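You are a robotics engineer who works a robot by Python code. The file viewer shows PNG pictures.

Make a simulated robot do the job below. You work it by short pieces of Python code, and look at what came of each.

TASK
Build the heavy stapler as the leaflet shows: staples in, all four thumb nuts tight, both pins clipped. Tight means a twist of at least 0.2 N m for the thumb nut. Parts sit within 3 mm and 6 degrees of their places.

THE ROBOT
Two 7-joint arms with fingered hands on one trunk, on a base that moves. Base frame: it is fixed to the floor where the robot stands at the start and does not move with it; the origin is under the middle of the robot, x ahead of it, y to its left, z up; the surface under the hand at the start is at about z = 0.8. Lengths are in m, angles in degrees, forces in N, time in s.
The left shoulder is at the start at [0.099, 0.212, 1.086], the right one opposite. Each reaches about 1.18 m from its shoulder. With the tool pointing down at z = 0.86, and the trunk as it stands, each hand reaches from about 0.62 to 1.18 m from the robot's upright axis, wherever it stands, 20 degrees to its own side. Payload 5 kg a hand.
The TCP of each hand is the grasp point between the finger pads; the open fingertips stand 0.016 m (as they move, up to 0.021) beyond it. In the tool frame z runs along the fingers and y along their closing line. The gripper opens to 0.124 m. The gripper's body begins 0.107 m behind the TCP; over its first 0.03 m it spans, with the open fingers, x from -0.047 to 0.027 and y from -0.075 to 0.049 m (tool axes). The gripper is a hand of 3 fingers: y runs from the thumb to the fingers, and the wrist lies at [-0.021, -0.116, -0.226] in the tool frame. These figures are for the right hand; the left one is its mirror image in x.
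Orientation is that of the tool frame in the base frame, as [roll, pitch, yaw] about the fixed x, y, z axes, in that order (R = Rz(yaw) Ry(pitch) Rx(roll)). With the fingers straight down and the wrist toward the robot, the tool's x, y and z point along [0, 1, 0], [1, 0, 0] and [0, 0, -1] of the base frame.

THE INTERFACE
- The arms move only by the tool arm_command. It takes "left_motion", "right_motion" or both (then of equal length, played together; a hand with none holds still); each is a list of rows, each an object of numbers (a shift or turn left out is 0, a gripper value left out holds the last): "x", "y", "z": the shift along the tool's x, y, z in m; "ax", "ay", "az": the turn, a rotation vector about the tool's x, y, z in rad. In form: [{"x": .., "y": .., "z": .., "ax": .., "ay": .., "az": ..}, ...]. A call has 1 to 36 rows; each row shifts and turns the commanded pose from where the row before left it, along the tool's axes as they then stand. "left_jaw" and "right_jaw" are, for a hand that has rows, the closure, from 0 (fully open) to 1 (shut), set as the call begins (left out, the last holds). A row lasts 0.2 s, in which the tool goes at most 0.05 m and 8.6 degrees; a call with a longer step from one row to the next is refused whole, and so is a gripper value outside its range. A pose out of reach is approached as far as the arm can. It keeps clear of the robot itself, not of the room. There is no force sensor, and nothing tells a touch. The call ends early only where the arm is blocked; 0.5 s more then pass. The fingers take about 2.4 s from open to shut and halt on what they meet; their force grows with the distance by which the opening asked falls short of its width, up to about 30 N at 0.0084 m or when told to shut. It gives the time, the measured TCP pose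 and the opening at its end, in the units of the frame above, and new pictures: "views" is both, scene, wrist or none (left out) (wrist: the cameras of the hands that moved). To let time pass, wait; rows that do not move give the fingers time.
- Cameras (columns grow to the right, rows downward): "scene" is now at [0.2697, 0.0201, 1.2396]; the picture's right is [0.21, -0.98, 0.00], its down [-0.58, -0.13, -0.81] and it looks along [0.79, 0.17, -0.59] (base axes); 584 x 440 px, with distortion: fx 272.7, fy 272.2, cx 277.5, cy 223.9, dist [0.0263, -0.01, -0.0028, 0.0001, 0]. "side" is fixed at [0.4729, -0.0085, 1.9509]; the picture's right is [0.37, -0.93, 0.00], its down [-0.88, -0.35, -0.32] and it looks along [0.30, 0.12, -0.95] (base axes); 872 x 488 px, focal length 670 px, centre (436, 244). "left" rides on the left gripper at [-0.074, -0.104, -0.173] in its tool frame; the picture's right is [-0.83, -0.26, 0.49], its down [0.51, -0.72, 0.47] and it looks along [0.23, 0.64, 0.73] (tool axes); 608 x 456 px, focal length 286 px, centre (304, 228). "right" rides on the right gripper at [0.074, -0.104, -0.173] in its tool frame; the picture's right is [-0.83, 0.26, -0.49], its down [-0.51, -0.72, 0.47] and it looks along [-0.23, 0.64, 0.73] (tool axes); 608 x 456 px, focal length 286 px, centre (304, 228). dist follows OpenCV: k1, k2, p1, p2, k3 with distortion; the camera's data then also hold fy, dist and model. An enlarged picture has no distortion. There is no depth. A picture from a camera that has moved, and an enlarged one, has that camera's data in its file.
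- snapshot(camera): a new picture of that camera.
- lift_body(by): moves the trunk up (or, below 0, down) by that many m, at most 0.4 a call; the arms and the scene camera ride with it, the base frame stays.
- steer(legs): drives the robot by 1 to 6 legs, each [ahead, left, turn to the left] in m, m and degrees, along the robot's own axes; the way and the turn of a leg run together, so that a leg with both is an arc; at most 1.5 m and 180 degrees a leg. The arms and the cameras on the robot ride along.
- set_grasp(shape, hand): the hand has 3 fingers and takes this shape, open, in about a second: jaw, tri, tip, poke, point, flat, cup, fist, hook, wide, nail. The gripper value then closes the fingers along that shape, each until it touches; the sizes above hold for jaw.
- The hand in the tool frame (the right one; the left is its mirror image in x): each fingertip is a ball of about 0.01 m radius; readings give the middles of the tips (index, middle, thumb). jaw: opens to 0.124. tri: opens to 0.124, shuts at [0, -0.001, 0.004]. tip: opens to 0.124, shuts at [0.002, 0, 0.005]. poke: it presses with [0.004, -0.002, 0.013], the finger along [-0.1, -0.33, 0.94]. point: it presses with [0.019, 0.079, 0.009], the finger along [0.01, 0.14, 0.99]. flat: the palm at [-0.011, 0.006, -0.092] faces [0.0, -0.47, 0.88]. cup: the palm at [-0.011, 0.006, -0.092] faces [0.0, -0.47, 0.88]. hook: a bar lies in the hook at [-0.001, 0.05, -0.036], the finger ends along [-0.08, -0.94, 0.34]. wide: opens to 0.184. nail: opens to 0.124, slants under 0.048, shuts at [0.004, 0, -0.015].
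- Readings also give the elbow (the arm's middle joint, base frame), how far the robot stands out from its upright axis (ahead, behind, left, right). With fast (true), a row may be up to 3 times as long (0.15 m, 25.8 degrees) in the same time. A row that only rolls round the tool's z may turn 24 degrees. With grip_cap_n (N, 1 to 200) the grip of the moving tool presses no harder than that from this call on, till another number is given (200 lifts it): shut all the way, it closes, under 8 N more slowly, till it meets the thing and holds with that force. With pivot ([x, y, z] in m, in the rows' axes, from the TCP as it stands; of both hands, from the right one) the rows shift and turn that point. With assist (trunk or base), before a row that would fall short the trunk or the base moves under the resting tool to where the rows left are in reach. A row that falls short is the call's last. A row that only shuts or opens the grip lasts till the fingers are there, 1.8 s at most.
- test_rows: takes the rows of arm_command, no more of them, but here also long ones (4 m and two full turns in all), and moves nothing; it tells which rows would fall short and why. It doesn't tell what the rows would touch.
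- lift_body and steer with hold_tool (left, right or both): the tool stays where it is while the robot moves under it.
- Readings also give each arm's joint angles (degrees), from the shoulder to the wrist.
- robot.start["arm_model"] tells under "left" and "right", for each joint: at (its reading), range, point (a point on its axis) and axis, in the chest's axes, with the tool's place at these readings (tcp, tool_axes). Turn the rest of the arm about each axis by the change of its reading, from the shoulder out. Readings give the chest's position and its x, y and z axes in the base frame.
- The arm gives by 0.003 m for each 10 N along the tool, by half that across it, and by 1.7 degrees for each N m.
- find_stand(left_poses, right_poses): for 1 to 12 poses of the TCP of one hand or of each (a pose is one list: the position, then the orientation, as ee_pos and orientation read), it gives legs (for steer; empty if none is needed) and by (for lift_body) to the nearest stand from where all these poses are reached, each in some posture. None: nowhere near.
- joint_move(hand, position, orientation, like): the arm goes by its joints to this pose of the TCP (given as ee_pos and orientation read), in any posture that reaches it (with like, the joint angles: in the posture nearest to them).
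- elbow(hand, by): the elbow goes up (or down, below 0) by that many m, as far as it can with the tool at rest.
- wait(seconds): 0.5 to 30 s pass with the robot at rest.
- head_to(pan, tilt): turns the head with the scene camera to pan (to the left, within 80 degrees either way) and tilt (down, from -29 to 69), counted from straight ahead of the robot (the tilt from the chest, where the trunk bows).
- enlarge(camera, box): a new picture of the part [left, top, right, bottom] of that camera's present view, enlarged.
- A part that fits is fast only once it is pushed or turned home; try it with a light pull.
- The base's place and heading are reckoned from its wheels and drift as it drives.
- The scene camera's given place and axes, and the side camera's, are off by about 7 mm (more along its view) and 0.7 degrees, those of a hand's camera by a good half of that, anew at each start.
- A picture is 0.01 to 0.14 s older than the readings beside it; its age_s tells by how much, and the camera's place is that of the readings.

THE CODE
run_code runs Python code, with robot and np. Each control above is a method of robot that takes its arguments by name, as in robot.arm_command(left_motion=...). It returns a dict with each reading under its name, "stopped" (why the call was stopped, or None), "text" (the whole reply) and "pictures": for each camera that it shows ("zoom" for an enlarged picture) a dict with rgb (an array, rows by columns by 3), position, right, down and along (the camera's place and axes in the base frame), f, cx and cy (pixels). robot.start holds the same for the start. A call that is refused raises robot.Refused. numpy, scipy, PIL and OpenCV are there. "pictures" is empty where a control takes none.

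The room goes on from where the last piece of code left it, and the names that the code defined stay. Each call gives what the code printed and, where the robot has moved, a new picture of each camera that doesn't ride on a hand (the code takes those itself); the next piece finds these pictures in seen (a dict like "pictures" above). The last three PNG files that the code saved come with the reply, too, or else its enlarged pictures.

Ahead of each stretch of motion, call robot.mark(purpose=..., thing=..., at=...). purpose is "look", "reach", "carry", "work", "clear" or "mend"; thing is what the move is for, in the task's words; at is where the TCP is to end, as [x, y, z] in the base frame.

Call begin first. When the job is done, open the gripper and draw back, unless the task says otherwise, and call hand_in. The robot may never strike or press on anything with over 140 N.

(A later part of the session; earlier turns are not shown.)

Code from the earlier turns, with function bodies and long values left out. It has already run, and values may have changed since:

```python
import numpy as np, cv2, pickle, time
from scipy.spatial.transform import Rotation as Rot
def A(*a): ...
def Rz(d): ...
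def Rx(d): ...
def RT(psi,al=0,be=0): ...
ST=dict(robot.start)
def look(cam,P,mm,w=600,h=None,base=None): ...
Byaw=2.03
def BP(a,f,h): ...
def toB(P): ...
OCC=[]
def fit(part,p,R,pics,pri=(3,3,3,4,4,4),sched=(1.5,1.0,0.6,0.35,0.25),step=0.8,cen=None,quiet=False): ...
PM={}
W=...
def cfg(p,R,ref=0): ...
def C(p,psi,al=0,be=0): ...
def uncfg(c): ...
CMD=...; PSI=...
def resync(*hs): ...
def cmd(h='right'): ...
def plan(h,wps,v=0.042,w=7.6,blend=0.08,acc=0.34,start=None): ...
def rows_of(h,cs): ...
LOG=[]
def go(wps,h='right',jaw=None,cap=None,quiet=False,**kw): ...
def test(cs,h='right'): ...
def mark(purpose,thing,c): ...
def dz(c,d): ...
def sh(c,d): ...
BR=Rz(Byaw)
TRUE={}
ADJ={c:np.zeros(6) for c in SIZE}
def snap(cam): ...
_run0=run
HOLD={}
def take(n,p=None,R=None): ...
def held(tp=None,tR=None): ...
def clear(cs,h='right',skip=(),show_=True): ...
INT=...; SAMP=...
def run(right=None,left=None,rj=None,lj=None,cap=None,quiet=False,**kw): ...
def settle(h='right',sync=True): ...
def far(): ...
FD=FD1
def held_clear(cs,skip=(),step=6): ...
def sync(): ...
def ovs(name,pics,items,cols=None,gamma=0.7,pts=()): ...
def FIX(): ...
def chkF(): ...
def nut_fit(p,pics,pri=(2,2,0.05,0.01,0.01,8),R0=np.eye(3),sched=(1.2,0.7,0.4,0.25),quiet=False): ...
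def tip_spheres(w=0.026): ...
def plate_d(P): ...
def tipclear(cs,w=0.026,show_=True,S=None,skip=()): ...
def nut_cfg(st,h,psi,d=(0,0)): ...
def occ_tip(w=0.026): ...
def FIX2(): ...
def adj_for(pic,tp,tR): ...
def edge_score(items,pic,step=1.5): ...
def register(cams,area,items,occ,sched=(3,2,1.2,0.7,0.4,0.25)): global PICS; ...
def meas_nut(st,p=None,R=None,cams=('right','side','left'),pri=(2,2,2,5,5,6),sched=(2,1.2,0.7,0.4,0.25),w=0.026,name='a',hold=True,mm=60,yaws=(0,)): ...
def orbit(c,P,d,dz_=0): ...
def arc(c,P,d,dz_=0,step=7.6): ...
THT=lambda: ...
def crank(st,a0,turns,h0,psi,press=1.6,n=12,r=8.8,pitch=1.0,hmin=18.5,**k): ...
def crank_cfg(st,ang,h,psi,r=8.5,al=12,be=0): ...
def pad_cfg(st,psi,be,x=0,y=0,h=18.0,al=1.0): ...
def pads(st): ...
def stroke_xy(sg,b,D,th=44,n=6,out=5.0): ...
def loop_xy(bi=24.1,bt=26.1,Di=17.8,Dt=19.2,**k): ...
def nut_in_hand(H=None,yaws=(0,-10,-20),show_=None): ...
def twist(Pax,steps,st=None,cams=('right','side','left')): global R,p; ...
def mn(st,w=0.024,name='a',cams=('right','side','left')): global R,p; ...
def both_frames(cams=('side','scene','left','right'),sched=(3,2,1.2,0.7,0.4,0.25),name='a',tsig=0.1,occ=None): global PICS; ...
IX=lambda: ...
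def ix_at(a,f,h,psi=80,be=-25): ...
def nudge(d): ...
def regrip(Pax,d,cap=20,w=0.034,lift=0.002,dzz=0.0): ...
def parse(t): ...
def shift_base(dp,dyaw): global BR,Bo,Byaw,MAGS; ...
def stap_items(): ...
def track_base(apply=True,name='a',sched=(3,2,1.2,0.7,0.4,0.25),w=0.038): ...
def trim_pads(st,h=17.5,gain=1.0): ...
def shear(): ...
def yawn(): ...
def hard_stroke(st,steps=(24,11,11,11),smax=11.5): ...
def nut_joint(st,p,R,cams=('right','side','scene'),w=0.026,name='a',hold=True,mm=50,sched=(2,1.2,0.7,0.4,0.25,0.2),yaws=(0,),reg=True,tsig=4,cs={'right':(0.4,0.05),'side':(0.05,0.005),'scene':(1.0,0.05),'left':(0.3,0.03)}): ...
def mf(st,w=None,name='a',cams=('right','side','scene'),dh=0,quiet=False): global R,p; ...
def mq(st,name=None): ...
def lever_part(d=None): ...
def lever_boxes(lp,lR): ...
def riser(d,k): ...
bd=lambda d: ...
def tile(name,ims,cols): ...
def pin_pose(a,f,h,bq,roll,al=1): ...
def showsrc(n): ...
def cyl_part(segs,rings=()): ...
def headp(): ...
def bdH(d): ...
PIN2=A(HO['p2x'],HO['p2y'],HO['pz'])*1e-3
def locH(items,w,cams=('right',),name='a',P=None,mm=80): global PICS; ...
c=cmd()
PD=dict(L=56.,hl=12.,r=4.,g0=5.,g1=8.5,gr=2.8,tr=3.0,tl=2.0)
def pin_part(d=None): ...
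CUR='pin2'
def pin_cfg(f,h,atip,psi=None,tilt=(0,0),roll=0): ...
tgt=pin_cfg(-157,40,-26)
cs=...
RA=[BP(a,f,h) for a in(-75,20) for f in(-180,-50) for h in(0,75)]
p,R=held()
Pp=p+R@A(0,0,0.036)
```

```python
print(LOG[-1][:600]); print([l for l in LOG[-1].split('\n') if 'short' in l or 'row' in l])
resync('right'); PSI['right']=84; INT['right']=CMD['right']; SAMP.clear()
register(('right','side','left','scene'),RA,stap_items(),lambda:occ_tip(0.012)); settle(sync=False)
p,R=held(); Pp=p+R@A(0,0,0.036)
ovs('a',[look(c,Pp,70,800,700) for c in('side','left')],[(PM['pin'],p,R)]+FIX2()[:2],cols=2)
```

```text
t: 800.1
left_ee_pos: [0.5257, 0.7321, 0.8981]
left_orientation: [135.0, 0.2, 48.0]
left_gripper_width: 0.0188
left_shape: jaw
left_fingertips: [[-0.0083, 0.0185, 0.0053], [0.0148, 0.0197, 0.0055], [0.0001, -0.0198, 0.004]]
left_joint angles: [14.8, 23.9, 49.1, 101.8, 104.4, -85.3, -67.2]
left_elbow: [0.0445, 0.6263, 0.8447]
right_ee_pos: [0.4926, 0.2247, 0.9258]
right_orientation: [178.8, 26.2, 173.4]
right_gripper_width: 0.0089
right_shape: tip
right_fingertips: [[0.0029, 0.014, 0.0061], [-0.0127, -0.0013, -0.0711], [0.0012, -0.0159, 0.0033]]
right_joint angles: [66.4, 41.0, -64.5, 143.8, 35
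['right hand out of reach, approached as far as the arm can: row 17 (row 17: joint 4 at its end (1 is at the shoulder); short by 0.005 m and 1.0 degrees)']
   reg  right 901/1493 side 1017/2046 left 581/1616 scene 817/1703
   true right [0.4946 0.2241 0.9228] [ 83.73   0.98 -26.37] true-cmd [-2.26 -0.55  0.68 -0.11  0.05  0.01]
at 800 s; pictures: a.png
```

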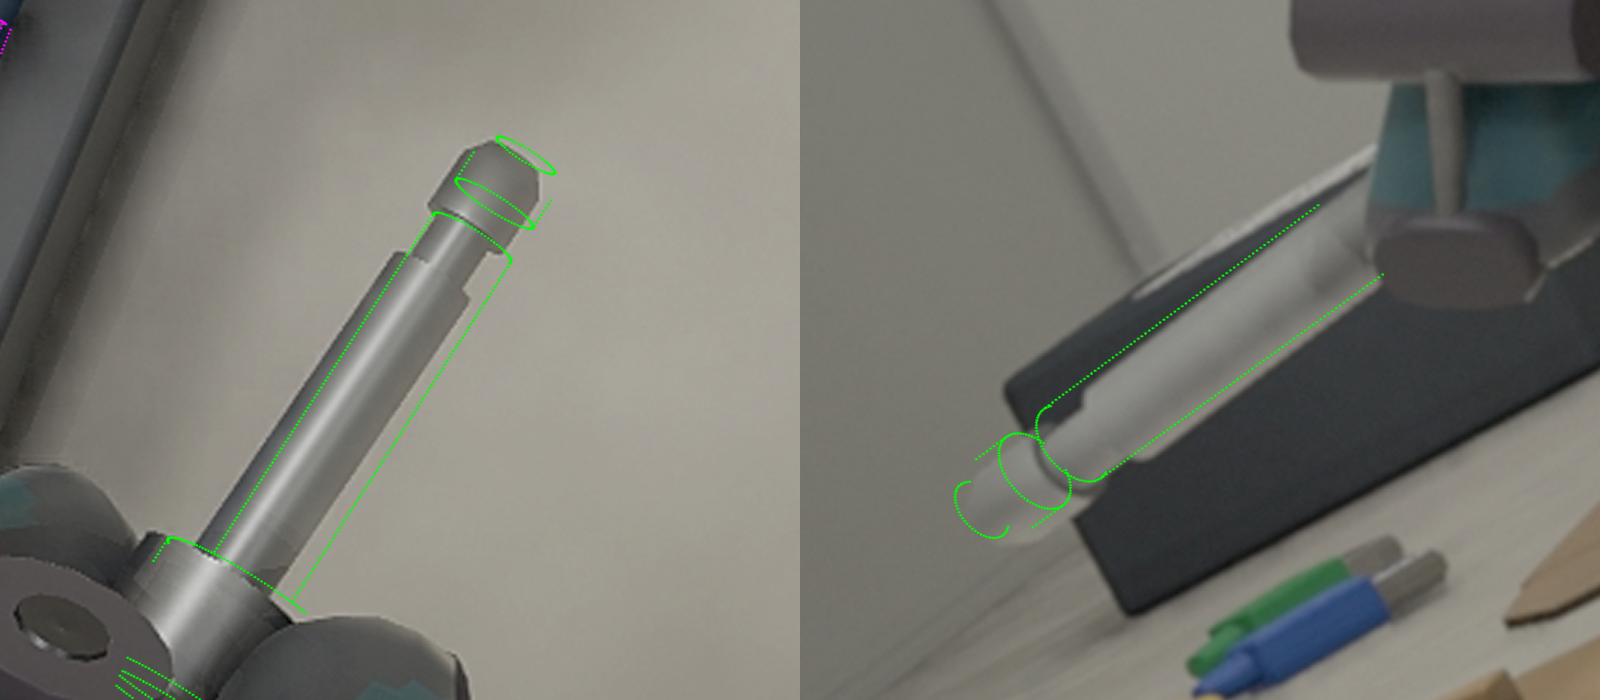

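```python
PD.update(r=3.9,g0=8.0,g1=12.6,tl=2.2,tr=1.9,gr=2.85)
def pin_part(d=None):
    d=dict(PD,**(d or {})); L=d['L']
    P=cyl_part([(8,1,d['hl']-0.3),(d['r'],d['hl']+1,L-d['g1']),(d['gr'],L-d['g1']+0.8,L-d['g0']-0.8),(d['r'],L-d['g0'],L-d['tl'])],[(7,0),(8,1),(8,d['hl']),(d['r'],L-d['g1']),(d['r'],L-d['g0']),(d['tr'],L)])
    return P
PM['pin']=pin_part()
src='''
_run0=run if '_run0' not in globals() else _run0
def run(*a,**k):
    n0=len(LOG); r=_run0(*a,**k)
    bad=[l for t in LOG[n0:] for l in t.split('\\n') if 'out of reach' in l or 'short by' in l]
    if bad:
        print(bad); resync('right'); INT['right']=CMD['right']; SAMP.clear(); raise RuntimeError('fell short')
    return r
def meas_pin(hole,p=None,R=None,cams=('right','side','left','scene'),use=('right','side','left'),pri=(2,2,2,3,3,0.01),sched=(2.5,1.5,1.0,0.6,0.35,0.25),name='a',w=0.012,hold=True,reg=True,mm=80):
    f0,h0=hole; area=[BP(a,f,h) for a in(-75,30) for f in((-180,-50) if f0<0 else(-30,95)) for h in(0,90)]
    items=stap_items()
    if reg: register(cams,area,items,lambda:occ_tip(w))
    if p is None: p,R=held()
    OCC[:]=[(c,r*(0.8 if r<0.0108 else 1)) for c,r in OCC]
    Pp=p+R@A(0,0,0.03); NP=[look(c,Pp,80,800) for c in use]
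    o0=list(OCC); pl=[BP(-13.5+k,f0+df,h0+dh) for k in(5,10,15,20,25) for df in(0,) for dh in(0,)]
    OCC.extend([(c,0.0062) for c in pl])
    p,R=fit(PM['pin'],p,R,NP,pri=pri,sched=sched,cen=(0,0,28),step=0.5,quiet=True); OCC[:]=o0
    sc=[round(float(edge_score([(PM['pin'],p,R)],q,0.5)[0])) for q in NP]
    if hold: take(CUR,p,R)
    W[CUR]=(p,R); ax=R[:,2]@BR; tip=toB(p+R@A(0,0,PD['L']*1e-3))
    print('   tip a %.2f df %.2f dh %.2f'%(tip[0],tip[1]-f0,tip[2]-h0),'| head a %.2f df %.2f dh %.2f'%tuple(toB(p)-A(0,f0,h0)),'| tilt f,h',np.round(np.degrees(ax[1:]),2),'head in tool',np.round((p+R@A(0,0,0.006)-TRUE['right'][0])@TRUE['right'][1]*1e3,1),sc)
    settle(sync=False)
    if name: ovs(name,[look(c,Pp,mm,800,560) for c in cams],[(PM['pin'],p,R)]+items,cols=2)
    return p,R
'''
open('mylib17.py','a').write(src); exec(src)
def hole_of(k,f,h): 
    p,R=W['frame'+k]; return np.round(toB(p+R@A((-1 if k=='N' else 1)*13.7,f,h)*1e-3),2)
print(FD); print(hole_of('N',-155.3,35.1),hole_of('F',-155.3,35.1),hole_of('N',82.6,78.3),hole_of('F',82.6,78.3))
HR=(-154.8,35.0)
p,R=meas_pin(HR,reg=False,sched=(3.5,2.5,1.5,1.0,0.6,0.35,0.25))
sync(); tgt=pin_cfg(-156,38,-22); print(np.round(tgt,4))
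cs=plan('right',[dz(sh(tgt,A(0.002,-0.015,0)),0.018),tgt],v=[0.03,0.015],blend=0.02); clear(cs); clear(cs[:len(cs)//2]); tipclear(cs,0.012); held_clear(cs); print(robot.test_rows(right_motion=rows_of('right',cs)[0])['text'][:300])
```

```text
{'fr': np.float64(-175.22988450071438), 'hr': np.float64(45.86098404491188), 'fa': np.float64(-54.91878482867381), 'ht': np.float64(90.09868483548208), 'fn': np.float64(94.70297298528438), 'hn': np.float64(66.20717294799105), 'fk': np.float64(-19.803351005190923), 'hk': np.float64(56.14003710801322), 'fb': np.float64(-49.74488107236295), 'ai': np.float64(12.171818355681488), 'ao': np.float64(15.164872470210296), 'af': np.float64(66.0849073192377), 'f0': np.float64(-175.294465015204), 'f1': np.float64(-49.67574378140861), 't': np.float64(3.643302571429057), 'rh': np.float64(3.366817797248893), 'rp': np.float64(4.258773349509797), 'f2': np.float64(-155.27838074092352), 'h2': np.float64(35.075667012588305), 'f3': np.float64(82.60591659480376), 'h3': np.float64(78.31943514220417), 'xN': np.float64(-0.14891092220366375), 'yN': np.float64(-0.4974335300355889), 'tN': np.float64(-0.007508671180493402), 'xF': np.float64(-0.3689066356933252), 'yF': np.float64(-1.043476364019721), 'tF': np.float64(-0.16868810238628085), 'z': np.float64(-0.0405429699986832)}
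[ -13.41 -154.9    35.  ] [  13.62 -154.69   34.98] [-14.67  83.    78.19] [15.87 83.19 78.19]
   tip a -17.11 df -90.90 dh 60.36 | head a -71.47 df -81.10 dh 69.60 | tilt f,h [-10.02  -9.46] head in tool [0.4 0.6 9.2] [157, 305, 105]
   true right [0.4946 0.2241 0.9228] [ 83.73   0.98 -26.37] true-cmd [-2.26 -0.55  0.68 -0.11  0.05  0.01]
[  0.4838   0.3039   0.8565  94.0864   0.9995 -35.8769]
   clear {'table': (0.079, 'hand7', 6), 'magazine': (0.048, 'tip', 4), 'frameFseat': (0.069, 'tip', 3), 'frameNseat': (0.041, 'tip', 3)} q [ 61  34 -75 138  19 -66 -14] ikerr 0.0
   clear {'magazine': (0.054, 'tip', 2), 'frameFseat': (0.07, 'tip', 2), 'frameNseat': (0.044, 'tip', 2)} q [ 64  38 -70 142  27 -70 -10] ikerr 0.0
   tipclear {'plates': (45.3, 'th tip', 5), 'leaflet': (184.5, 'ix tip', 6), 'flange': (24.9, 'ix tip', 6), 'pinholder': (470.8, 'th tip', 0), 'clips': (536.9, 'th tip', 0), 'wall': (573.3, 'ix tip', 0), 'pin1': (478.7, 'th tip', 0), 'nutB': (11.9, 'ix tip', 6), 'nutC': (48.1, 'ix dip', 6), 'nutA': (106.5, 'ix tip', 6), 'nutD': (122.5, 'ix tip', 6)}
   held clear {'table': (0.046, 6), 'magazine': (0.01, 4), 'frameFseat': (0.031, 3), 'frameNseat': (0.004, 3)}
every row is in reach
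right fingertips at the last pose, as now bent (base frame): [[0.483, 0.318, 0.854], [0.452, 0.298, 0.925], [0.485, 0.288, 0.857]]
at 800 s; pictures: scene, side, a.png
```

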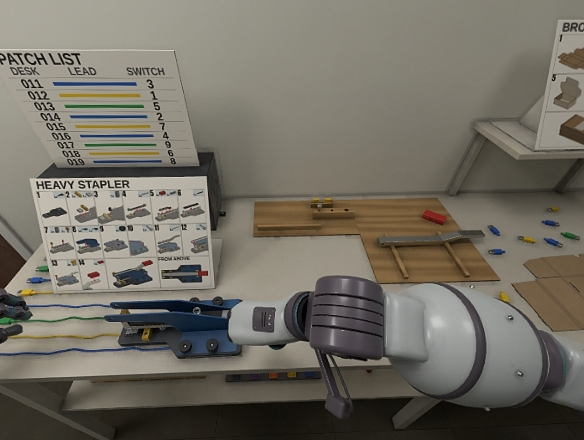

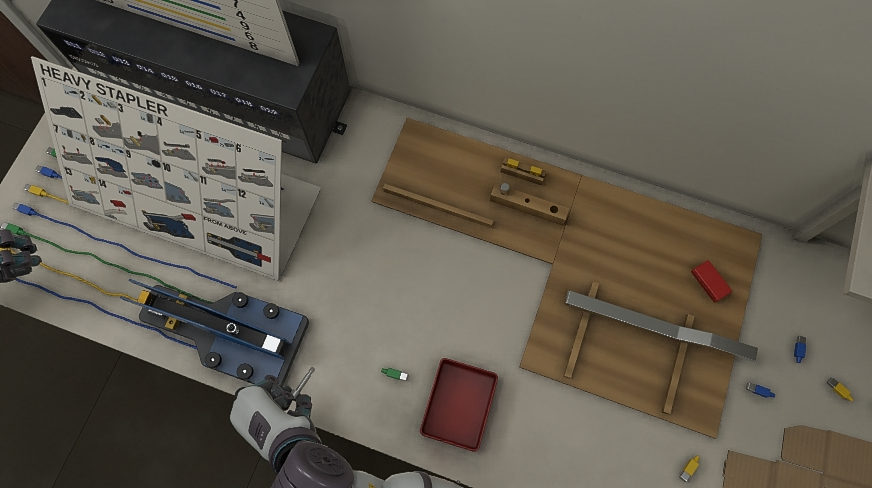

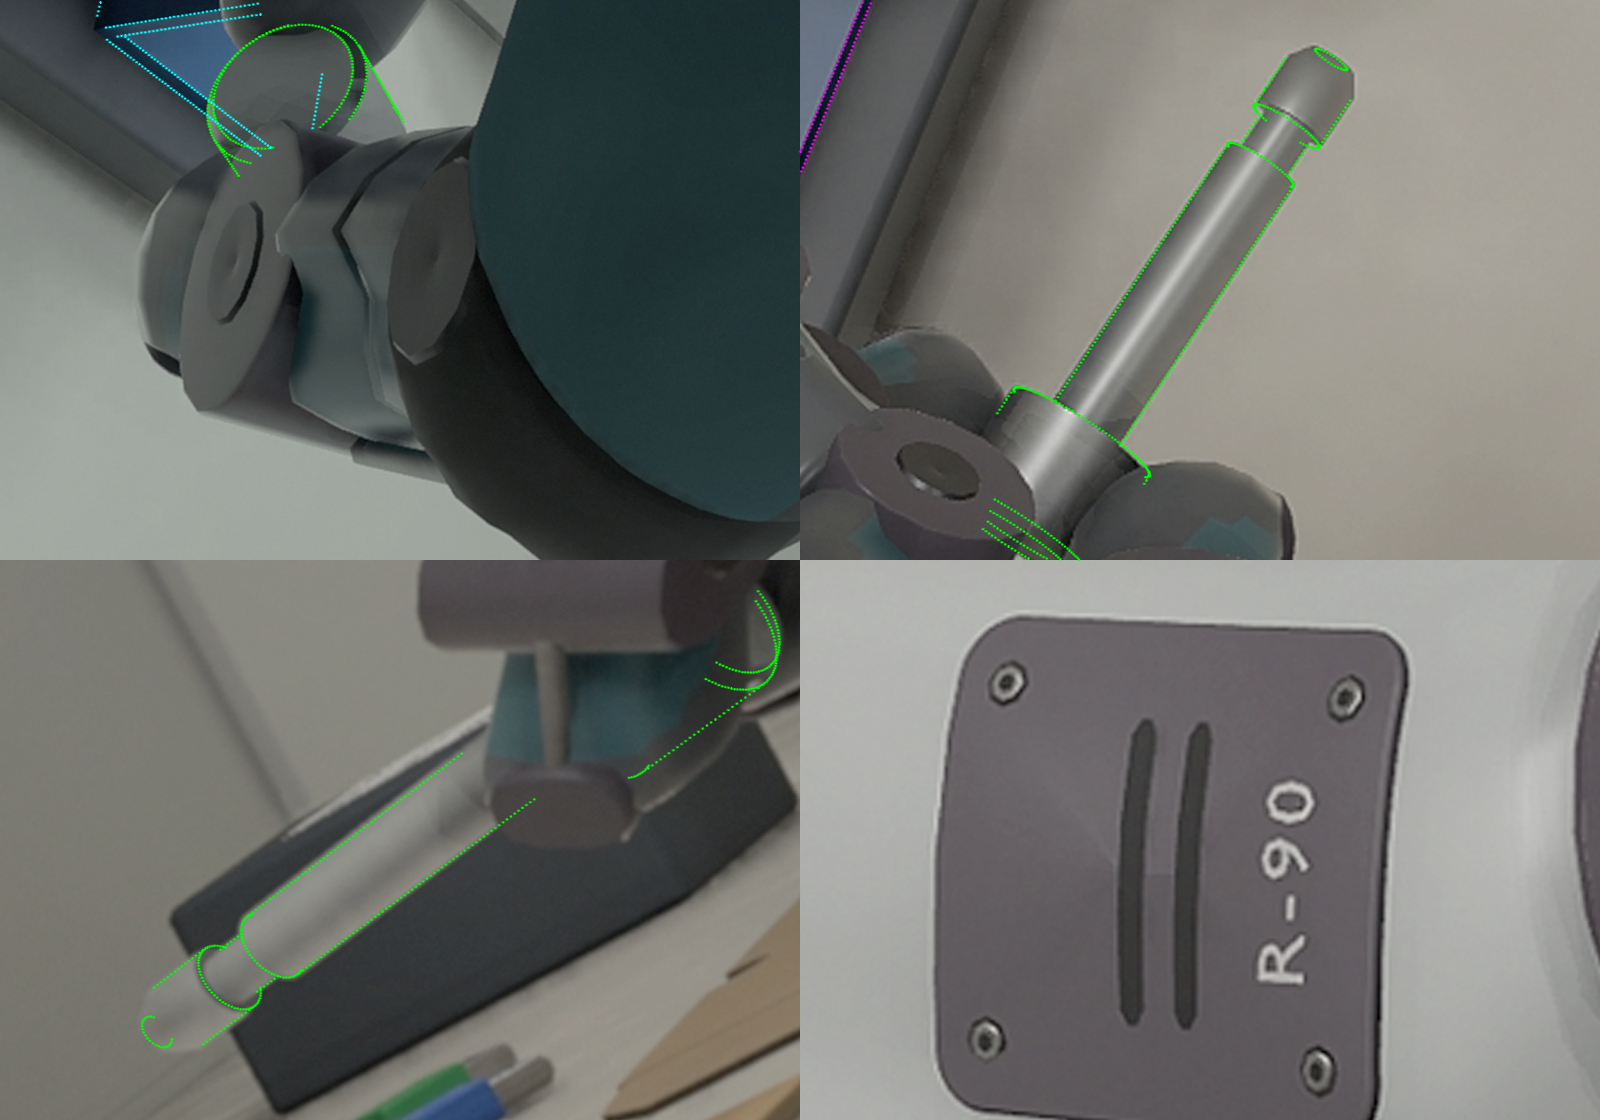

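```python
run(right=cs)
p,R=meas_pin(HR,*held(*uncfg(cmd())),sched=(4,2.5,1.5,1.0,0.6,0.35,0.25))
```

```text
right at [0.486  0.3034 0.8562] [ 94.1   1.  -36.1] err mm/deg [ 2.2 -0.5 -0.3  0.  -0.  -0.2] w 0.0090 q [ 62  34 -74 138  19 -65 -14] elb [ 0.35 -0.25  0.94] t 801.8
   reg  right 521/710 side 1167/2089 left 637/1615 scene 777/1638
   tip a -21.42 df -2.53 dh 3.43 | head a -77.41 df -2.53 dh 3.67 | tilt f,h [-0.   -0.24] head in tool [0.2 0.  9. ] [117, 306, 102]
   true right [0.4843 0.3031 0.8569] [ 94.16   1.1  -35.98] true-cmd [ 0.52 -0.78  0.36  0.08  0.1  -0.1 ]
at 802 s; pictures: scene, side, a.png
```

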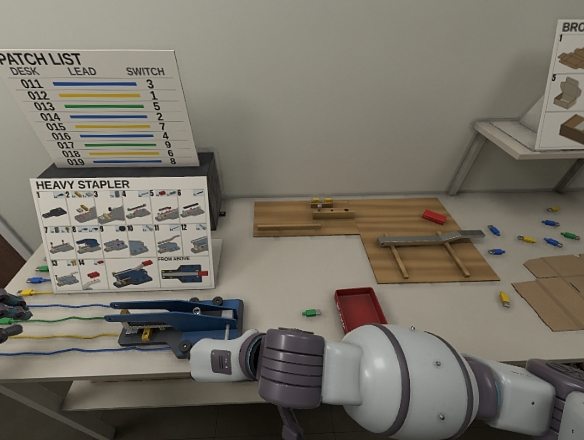

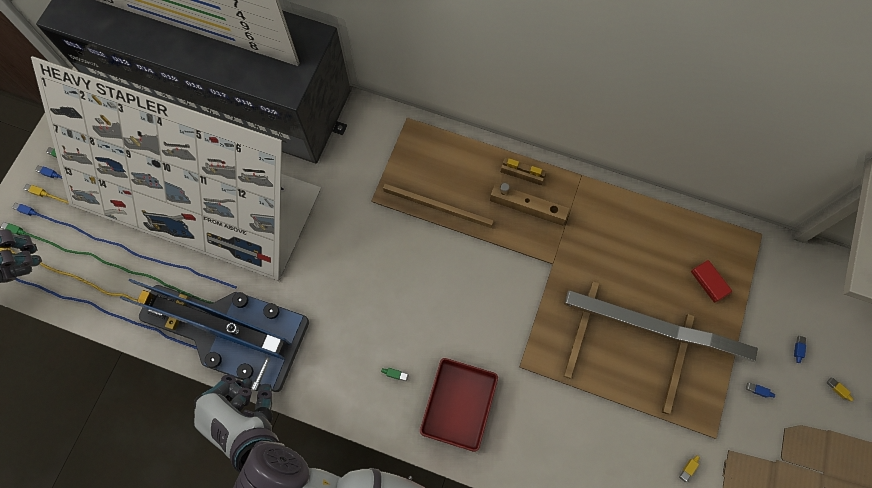

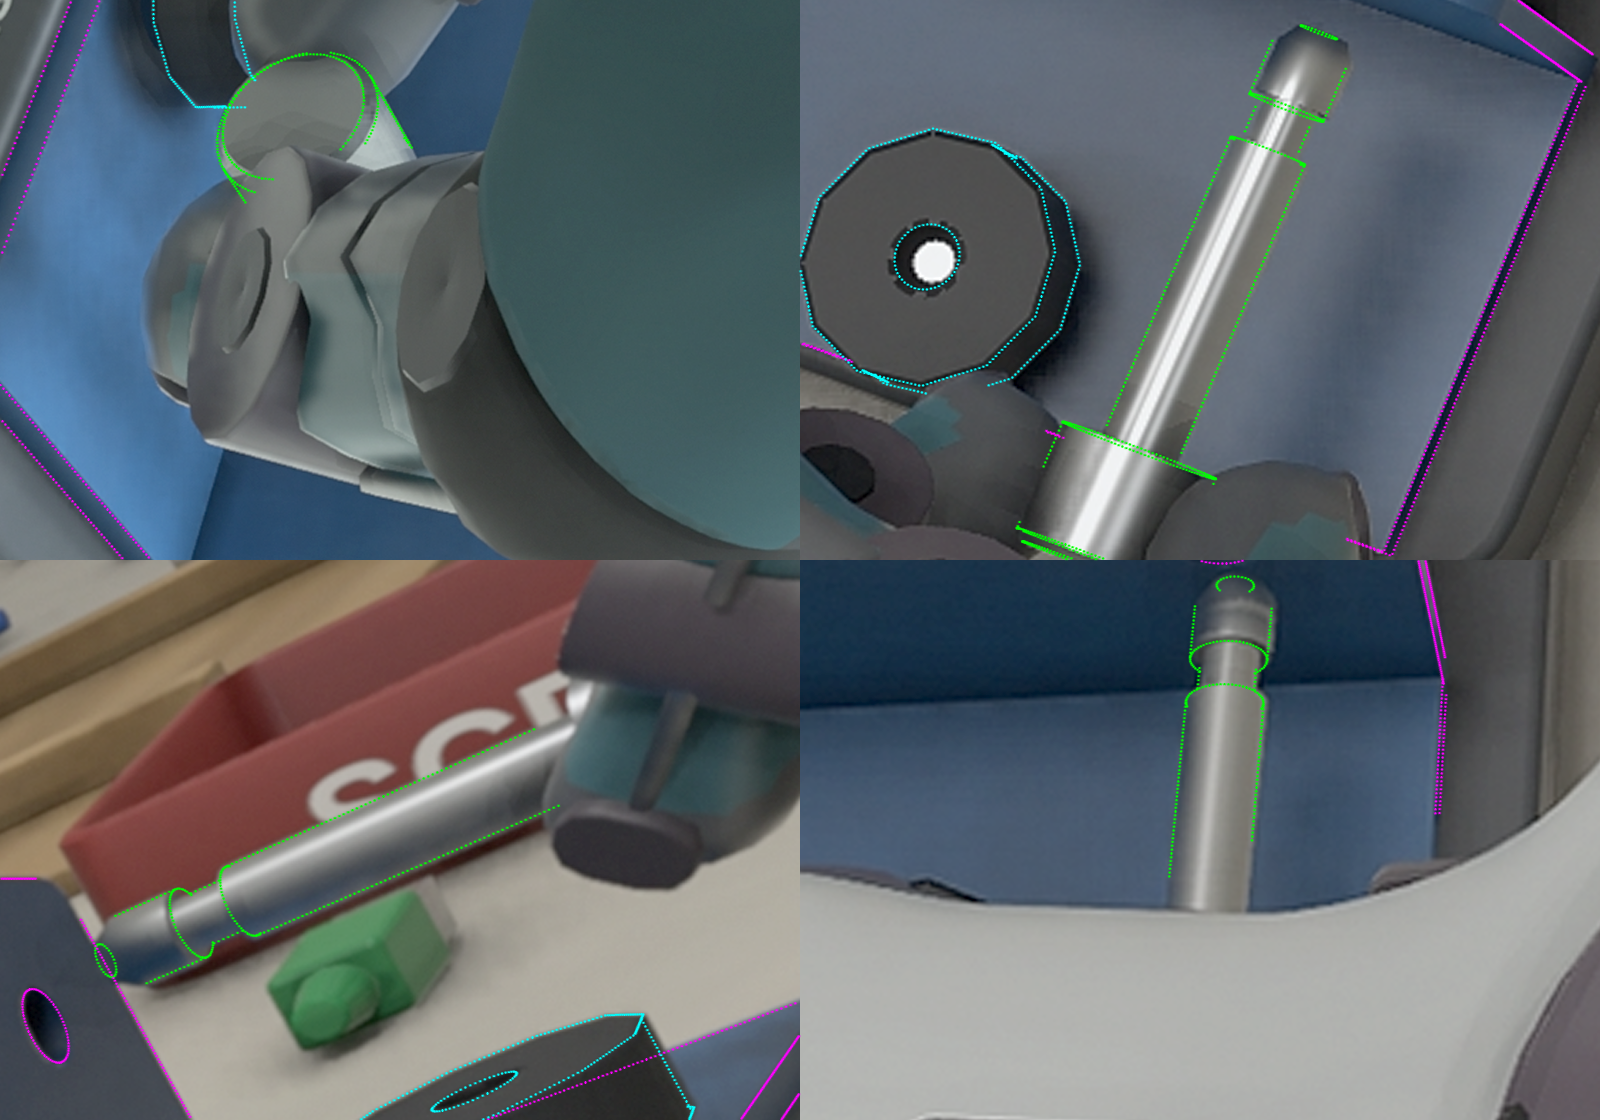

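```python
sync(); t=pin_cfg(HR[0],HR[1],-17.3); run(right=plan('right',[t],v=0.004)+[t])
p,R=meas_pin(HR,*held(*uncfg(cmd())),use=('right','side','left','scene'))
```

```text
right at [0.492  0.3052 0.8539] [ 94.3   1.1 -36.6] err mm/deg [ 3.8 -0.6  0.7  0.1  0.1 -0.3] w 0.0087 q [ 62  34 -75 137  19 -65 -14] elb [ 0.36 -0.25  0.94] t 802.6
   reg  right 505/705 side 1111/2047 left 634/1616 scene 781/1627
   tip a -17.24 df 0.64 dh 0.98 | head a -73.23 df 0.63 dh 0.15 | tilt f,h [0.   0.85] head in tool [-0.   0.2  9.3] [145, 344, 161, 100]
   true right [0.4879 0.3063 0.8535] [ 94.21   1.12 -36.37] true-cmd [-0.33  0.41  0.33  0.04  0.12 -0.16]
at 803 s; pictures: scene, side, a.png
```

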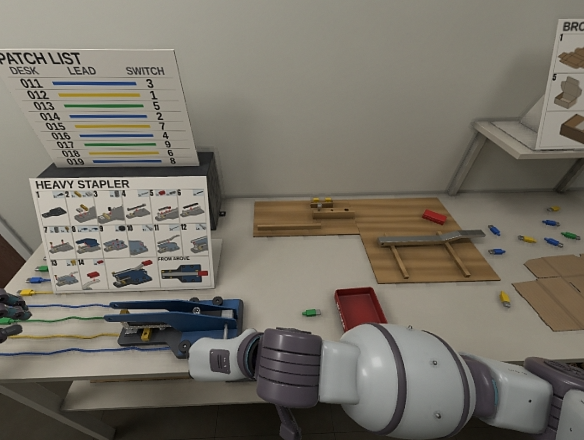

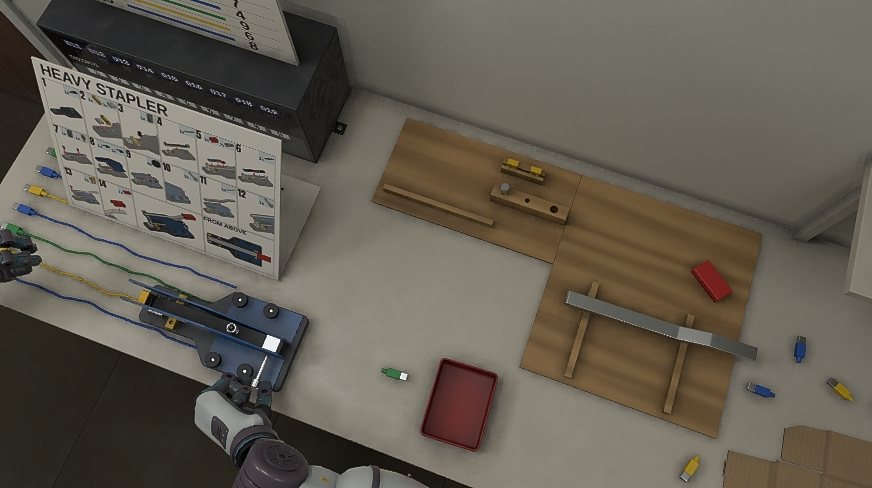

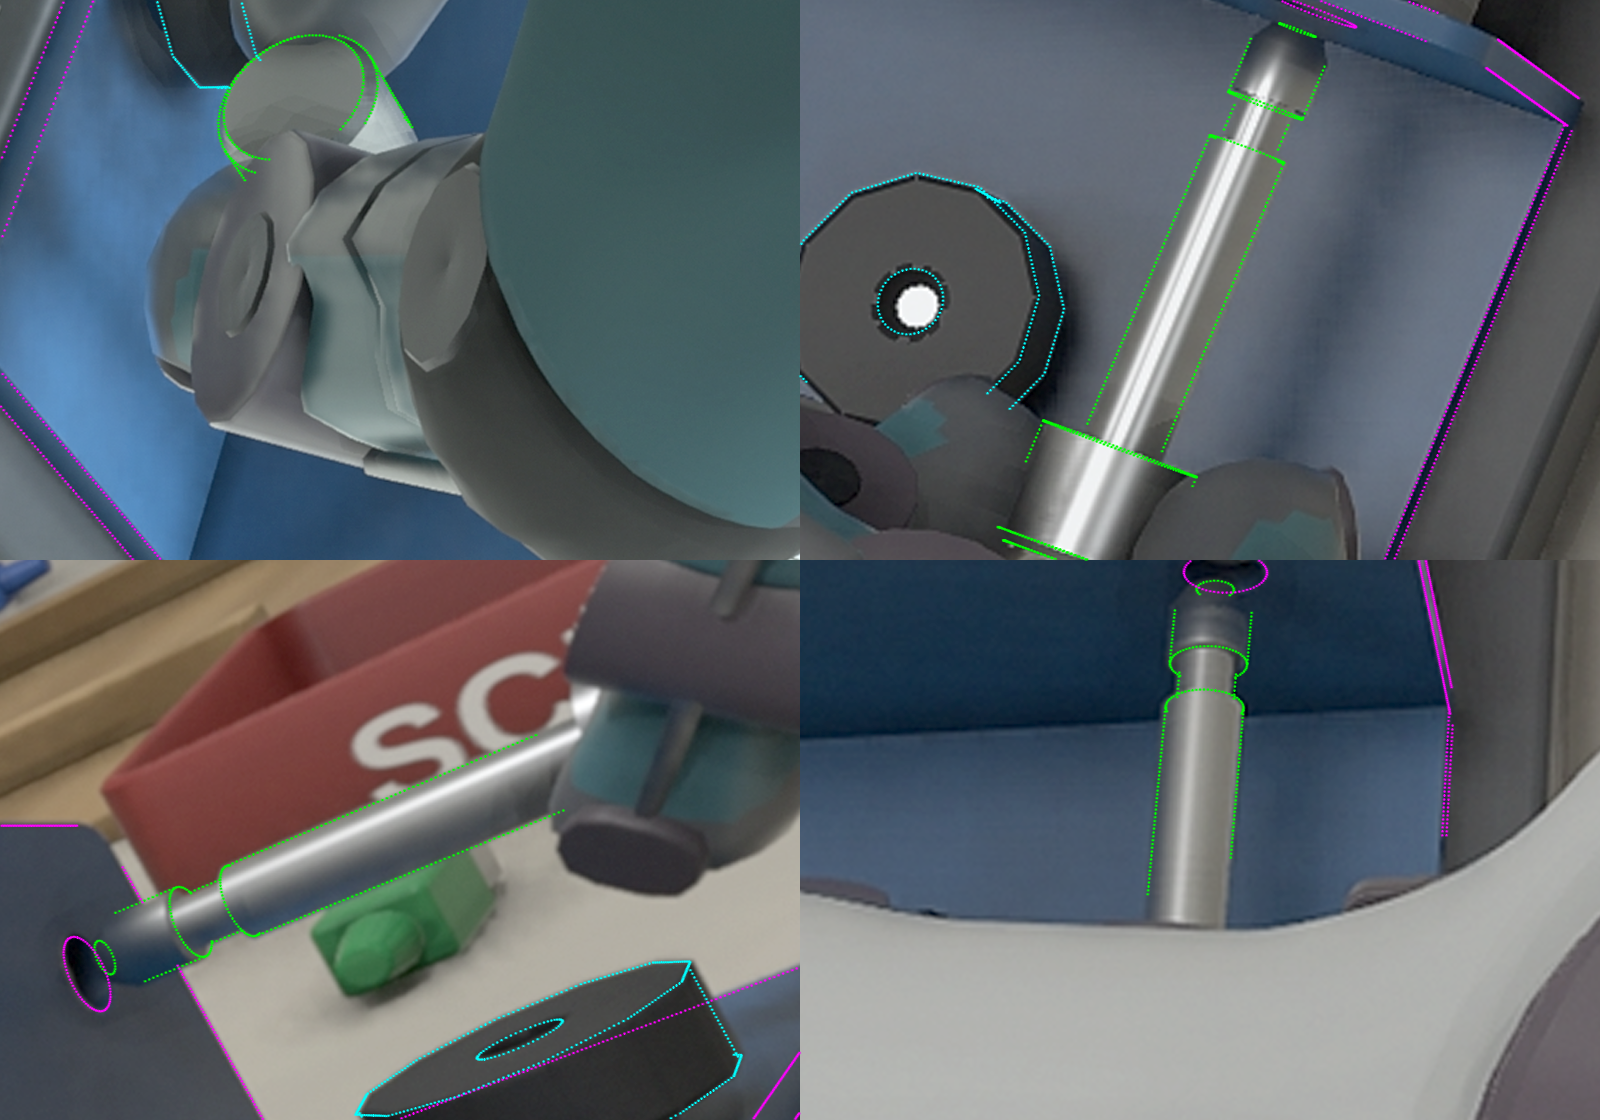

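```python
sync(); t0=pin_cfg(HR[0]+0.2,HR[1]-0.1,-16.3); t1=pin_cfg(HR[0]+0.2,HR[1]-0.1,-5)
mark('carry','pin',pin_cfg(HR[0],HR[1],22))
run(right=[t0]+plan('right',[t1],v=0.003,start=t0)+[t1])
p,R=meas_pin(HR,*held(*uncfg(cmd())),use=('right','side','left','scene'))
```

```text
right at [0.5024 0.3053 0.8525] [ 94.3   0.6 -35.4] err mm/deg [ 2.1 -1.1 -0.7  0.1 -0.4  0.1] w 0.0087 q [ 63  33 -74 136  22 -64 -15] elb [ 0.36 -0.25  0.95] t 804.0
   reg  right 571/802 side 1072/1956 left 630/1616 scene 758/1601
   tip a -5.60 df -0.34 dh 0.05 | head a -61.59 df -0.35 dh -0.72 | tilt f,h [0.   0.79] head in tool [-0.   0.3  9.3] [151, 352, 108, 72]
   true right [0.4998 0.3058 0.8527] [ 94.22   0.68 -35.37] true-cmd [-0.5  -0.58 -0.55  0.02 -0.32  0.15]
at 804 s; pictures: scene, side, a.png
```

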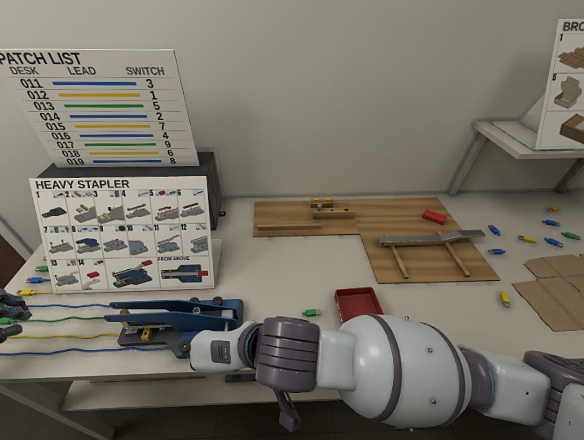

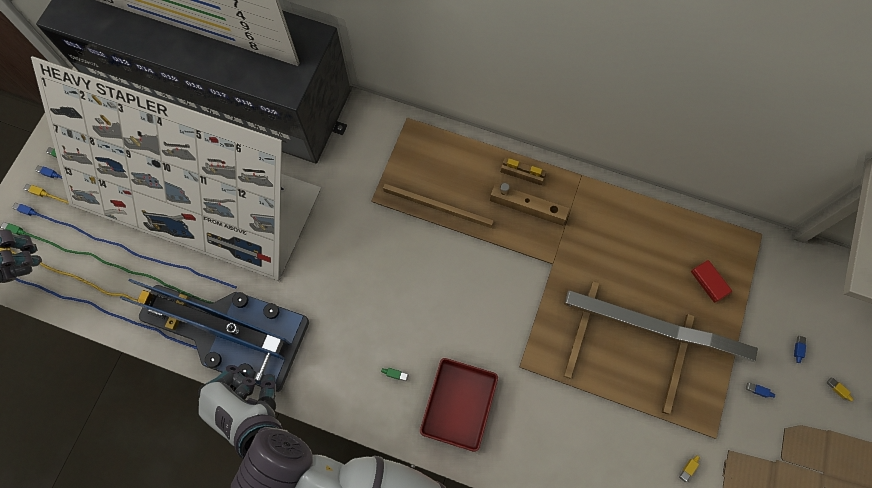

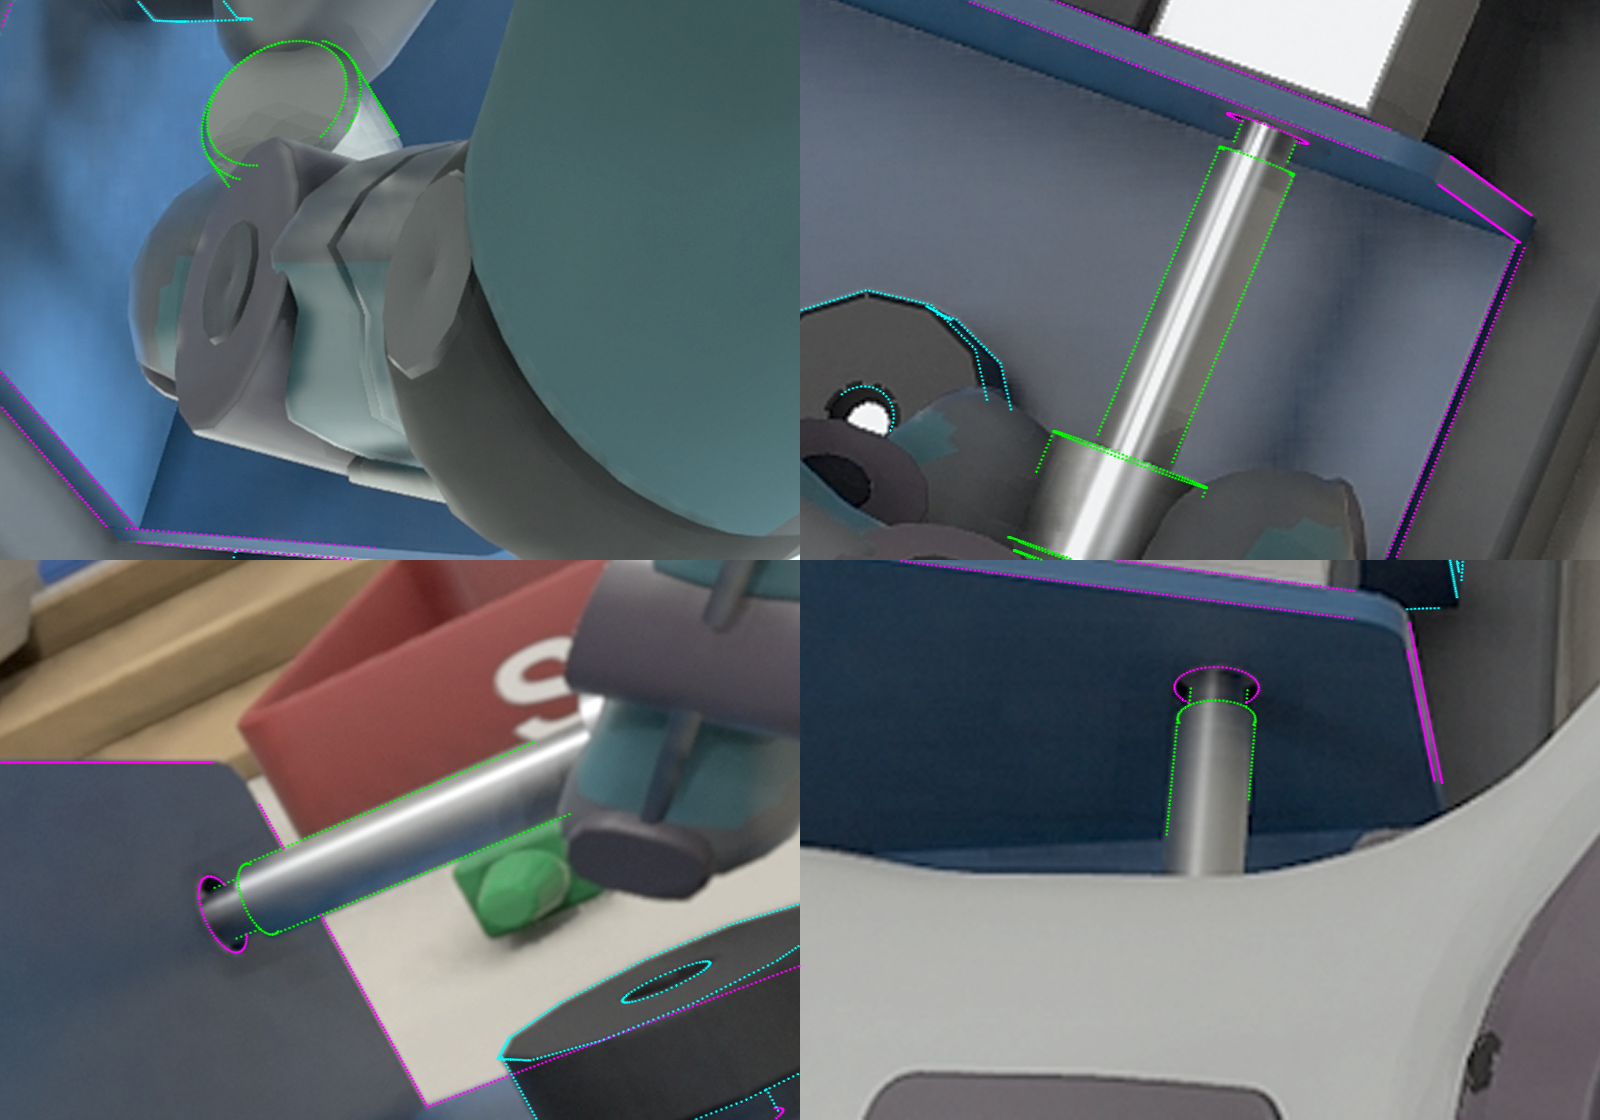

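```python
c=cmd(); t=sh(c,BR@A(0.013,0.0002,0.0005))
run(right=plan('right',[t],v=0.003)+[t])
p,R=meas_pin(HR,*held(*uncfg(cmd())),use=('right','side','left','scene'))
```

```text
right at [0.5156 0.3072 0.8527] [ 94.2   0.7 -35.3] err mm/deg [ 2.4  0.1 -1.1  0.  -0.3  0.2] w 0.0087 q [ 64  33 -74 134  23 -64 -15] elb [ 0.37 -0.25  0.95] t 805.4
   reg  right 605/872 side 1016/1867 left 620/1616 scene 725/1555
   tip a 7.71 df 0.20 dh -0.11 | head a -48.29 df 0.23 dh -0.28 | tilt f,h [-0.03  0.17] head in tool [0.  0.1 9.2] [143, 244, 51, 13]
   true right [0.5131 0.3071 0.853 ] [ 94.16   0.64 -35.31] true-cmd [-0.14  0.03 -0.72 -0.03 -0.36  0.21]
at 805 s; pictures: scene, side, a.png
```

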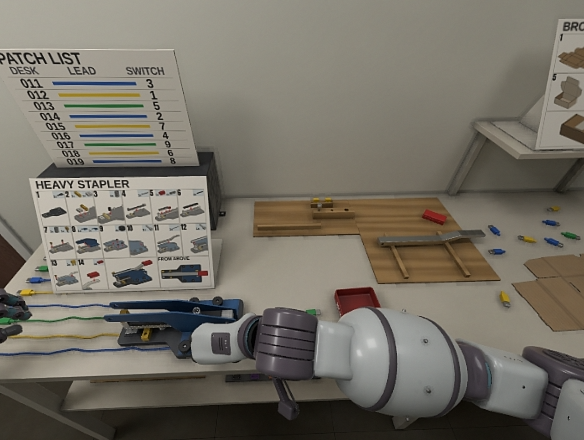

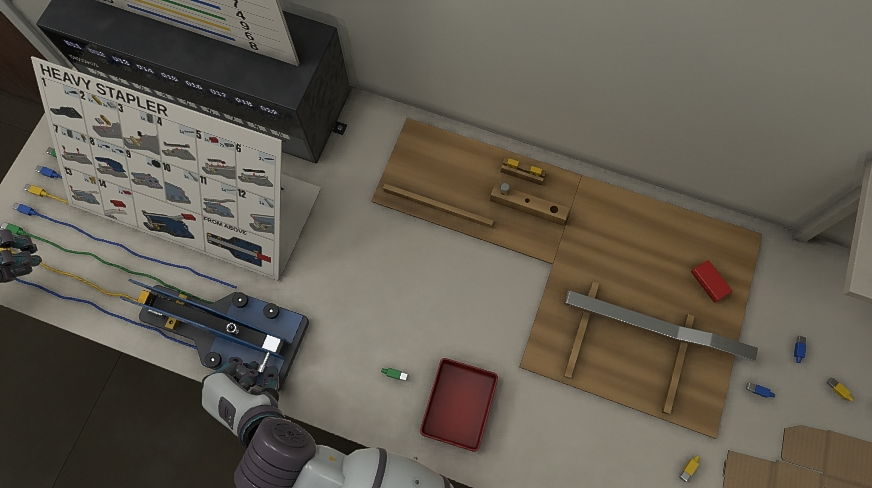

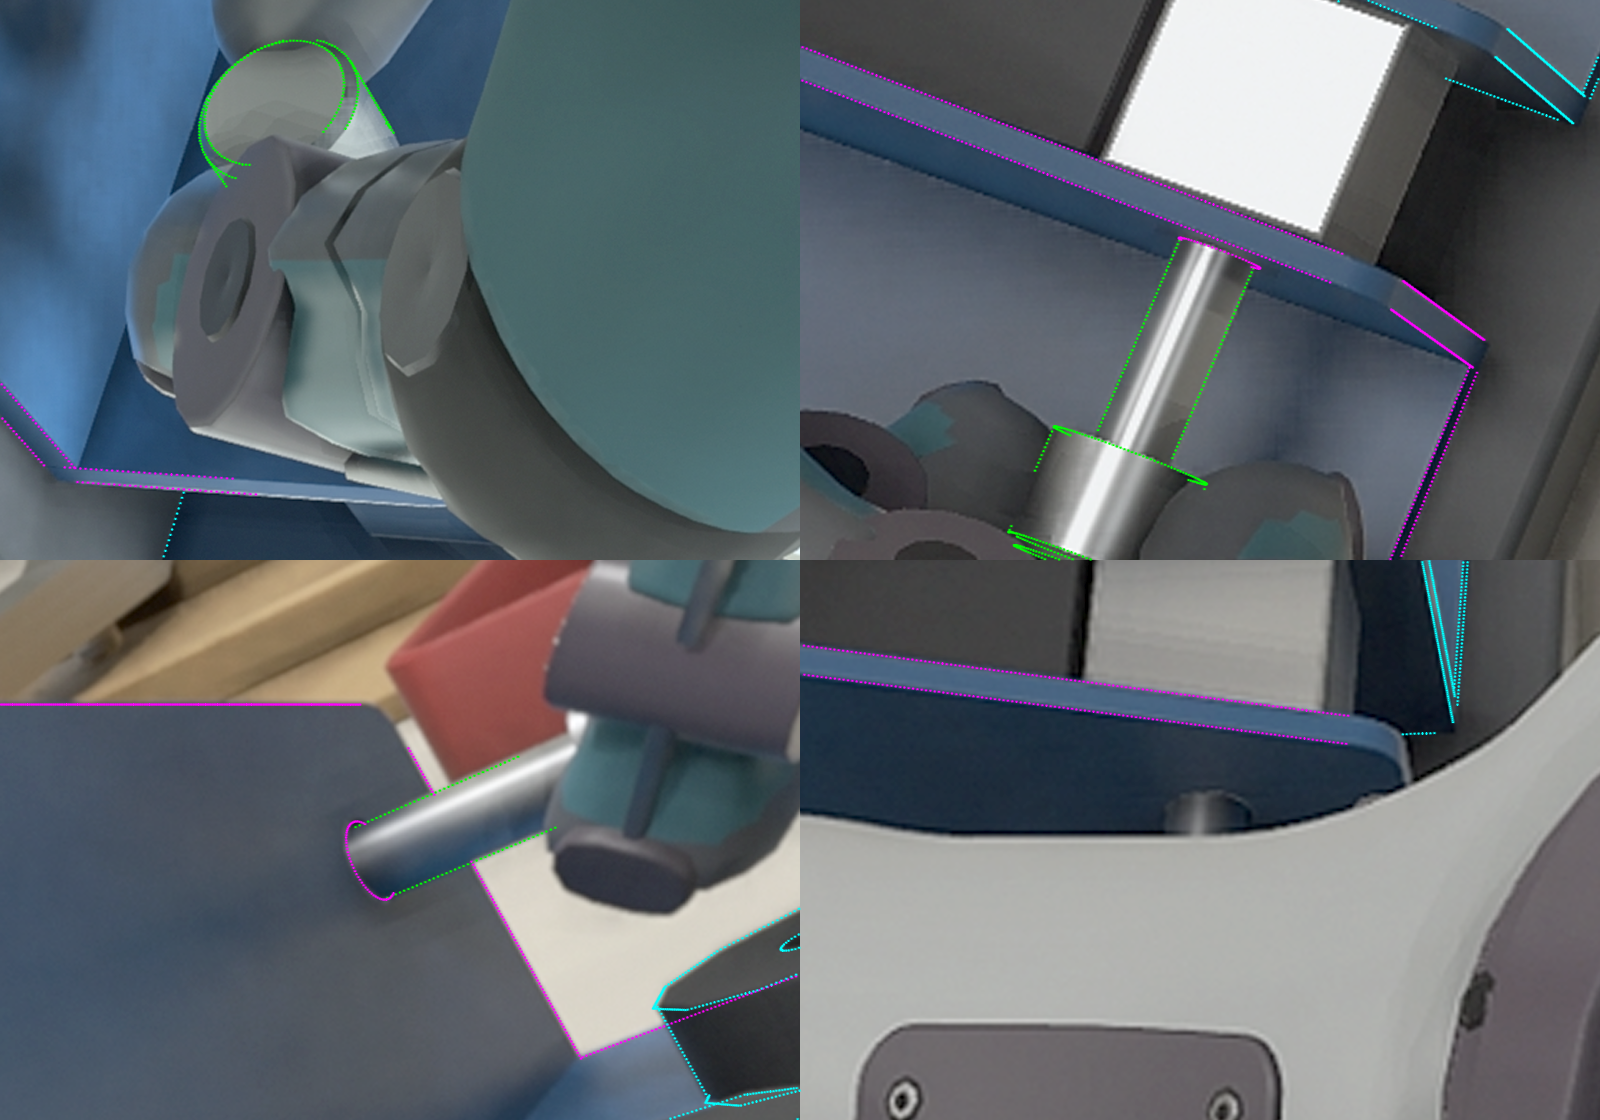

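```python
c=cmd(); t=sh(c,BR@A(0.016,-0.0001,0.0002))
run(right=plan('right',[t],v=0.003)+[t])
p,R=meas_pin(HR,*held(*uncfg(cmd())),use=('right','side','left'),pri=(2,.4,.4,.5,.5,0.01))
```

```text
right at [0.5308 0.3076 0.8537] [ 94.3   0.6 -35.2] err mm/deg [ 1.6  0.  -0.3  0.1 -0.4  0.3] w 0.0087 q [ 65  33 -73 133  25 -63 -16] elb [ 0.37 -0.25  0.95] t 806.9
   reg  right 645/961 side 967/1777 left 606/1582 scene 633/1459
   tip a 22.86 df 0.07 dh 0.97 | head a -33.14 df 0.06 dh 0.29 | tilt f,h [0.   0.69] head in tool [0.1 0.3 9.4] [139, 208, 5]
   true right [0.5282 0.3073 0.8539] [ 94.22   0.69 -35.36] true-cmd [-1.04 -0.34 -0.05  0.03 -0.31  0.16]
at 807 s; pictures: scene, side, a.png
```

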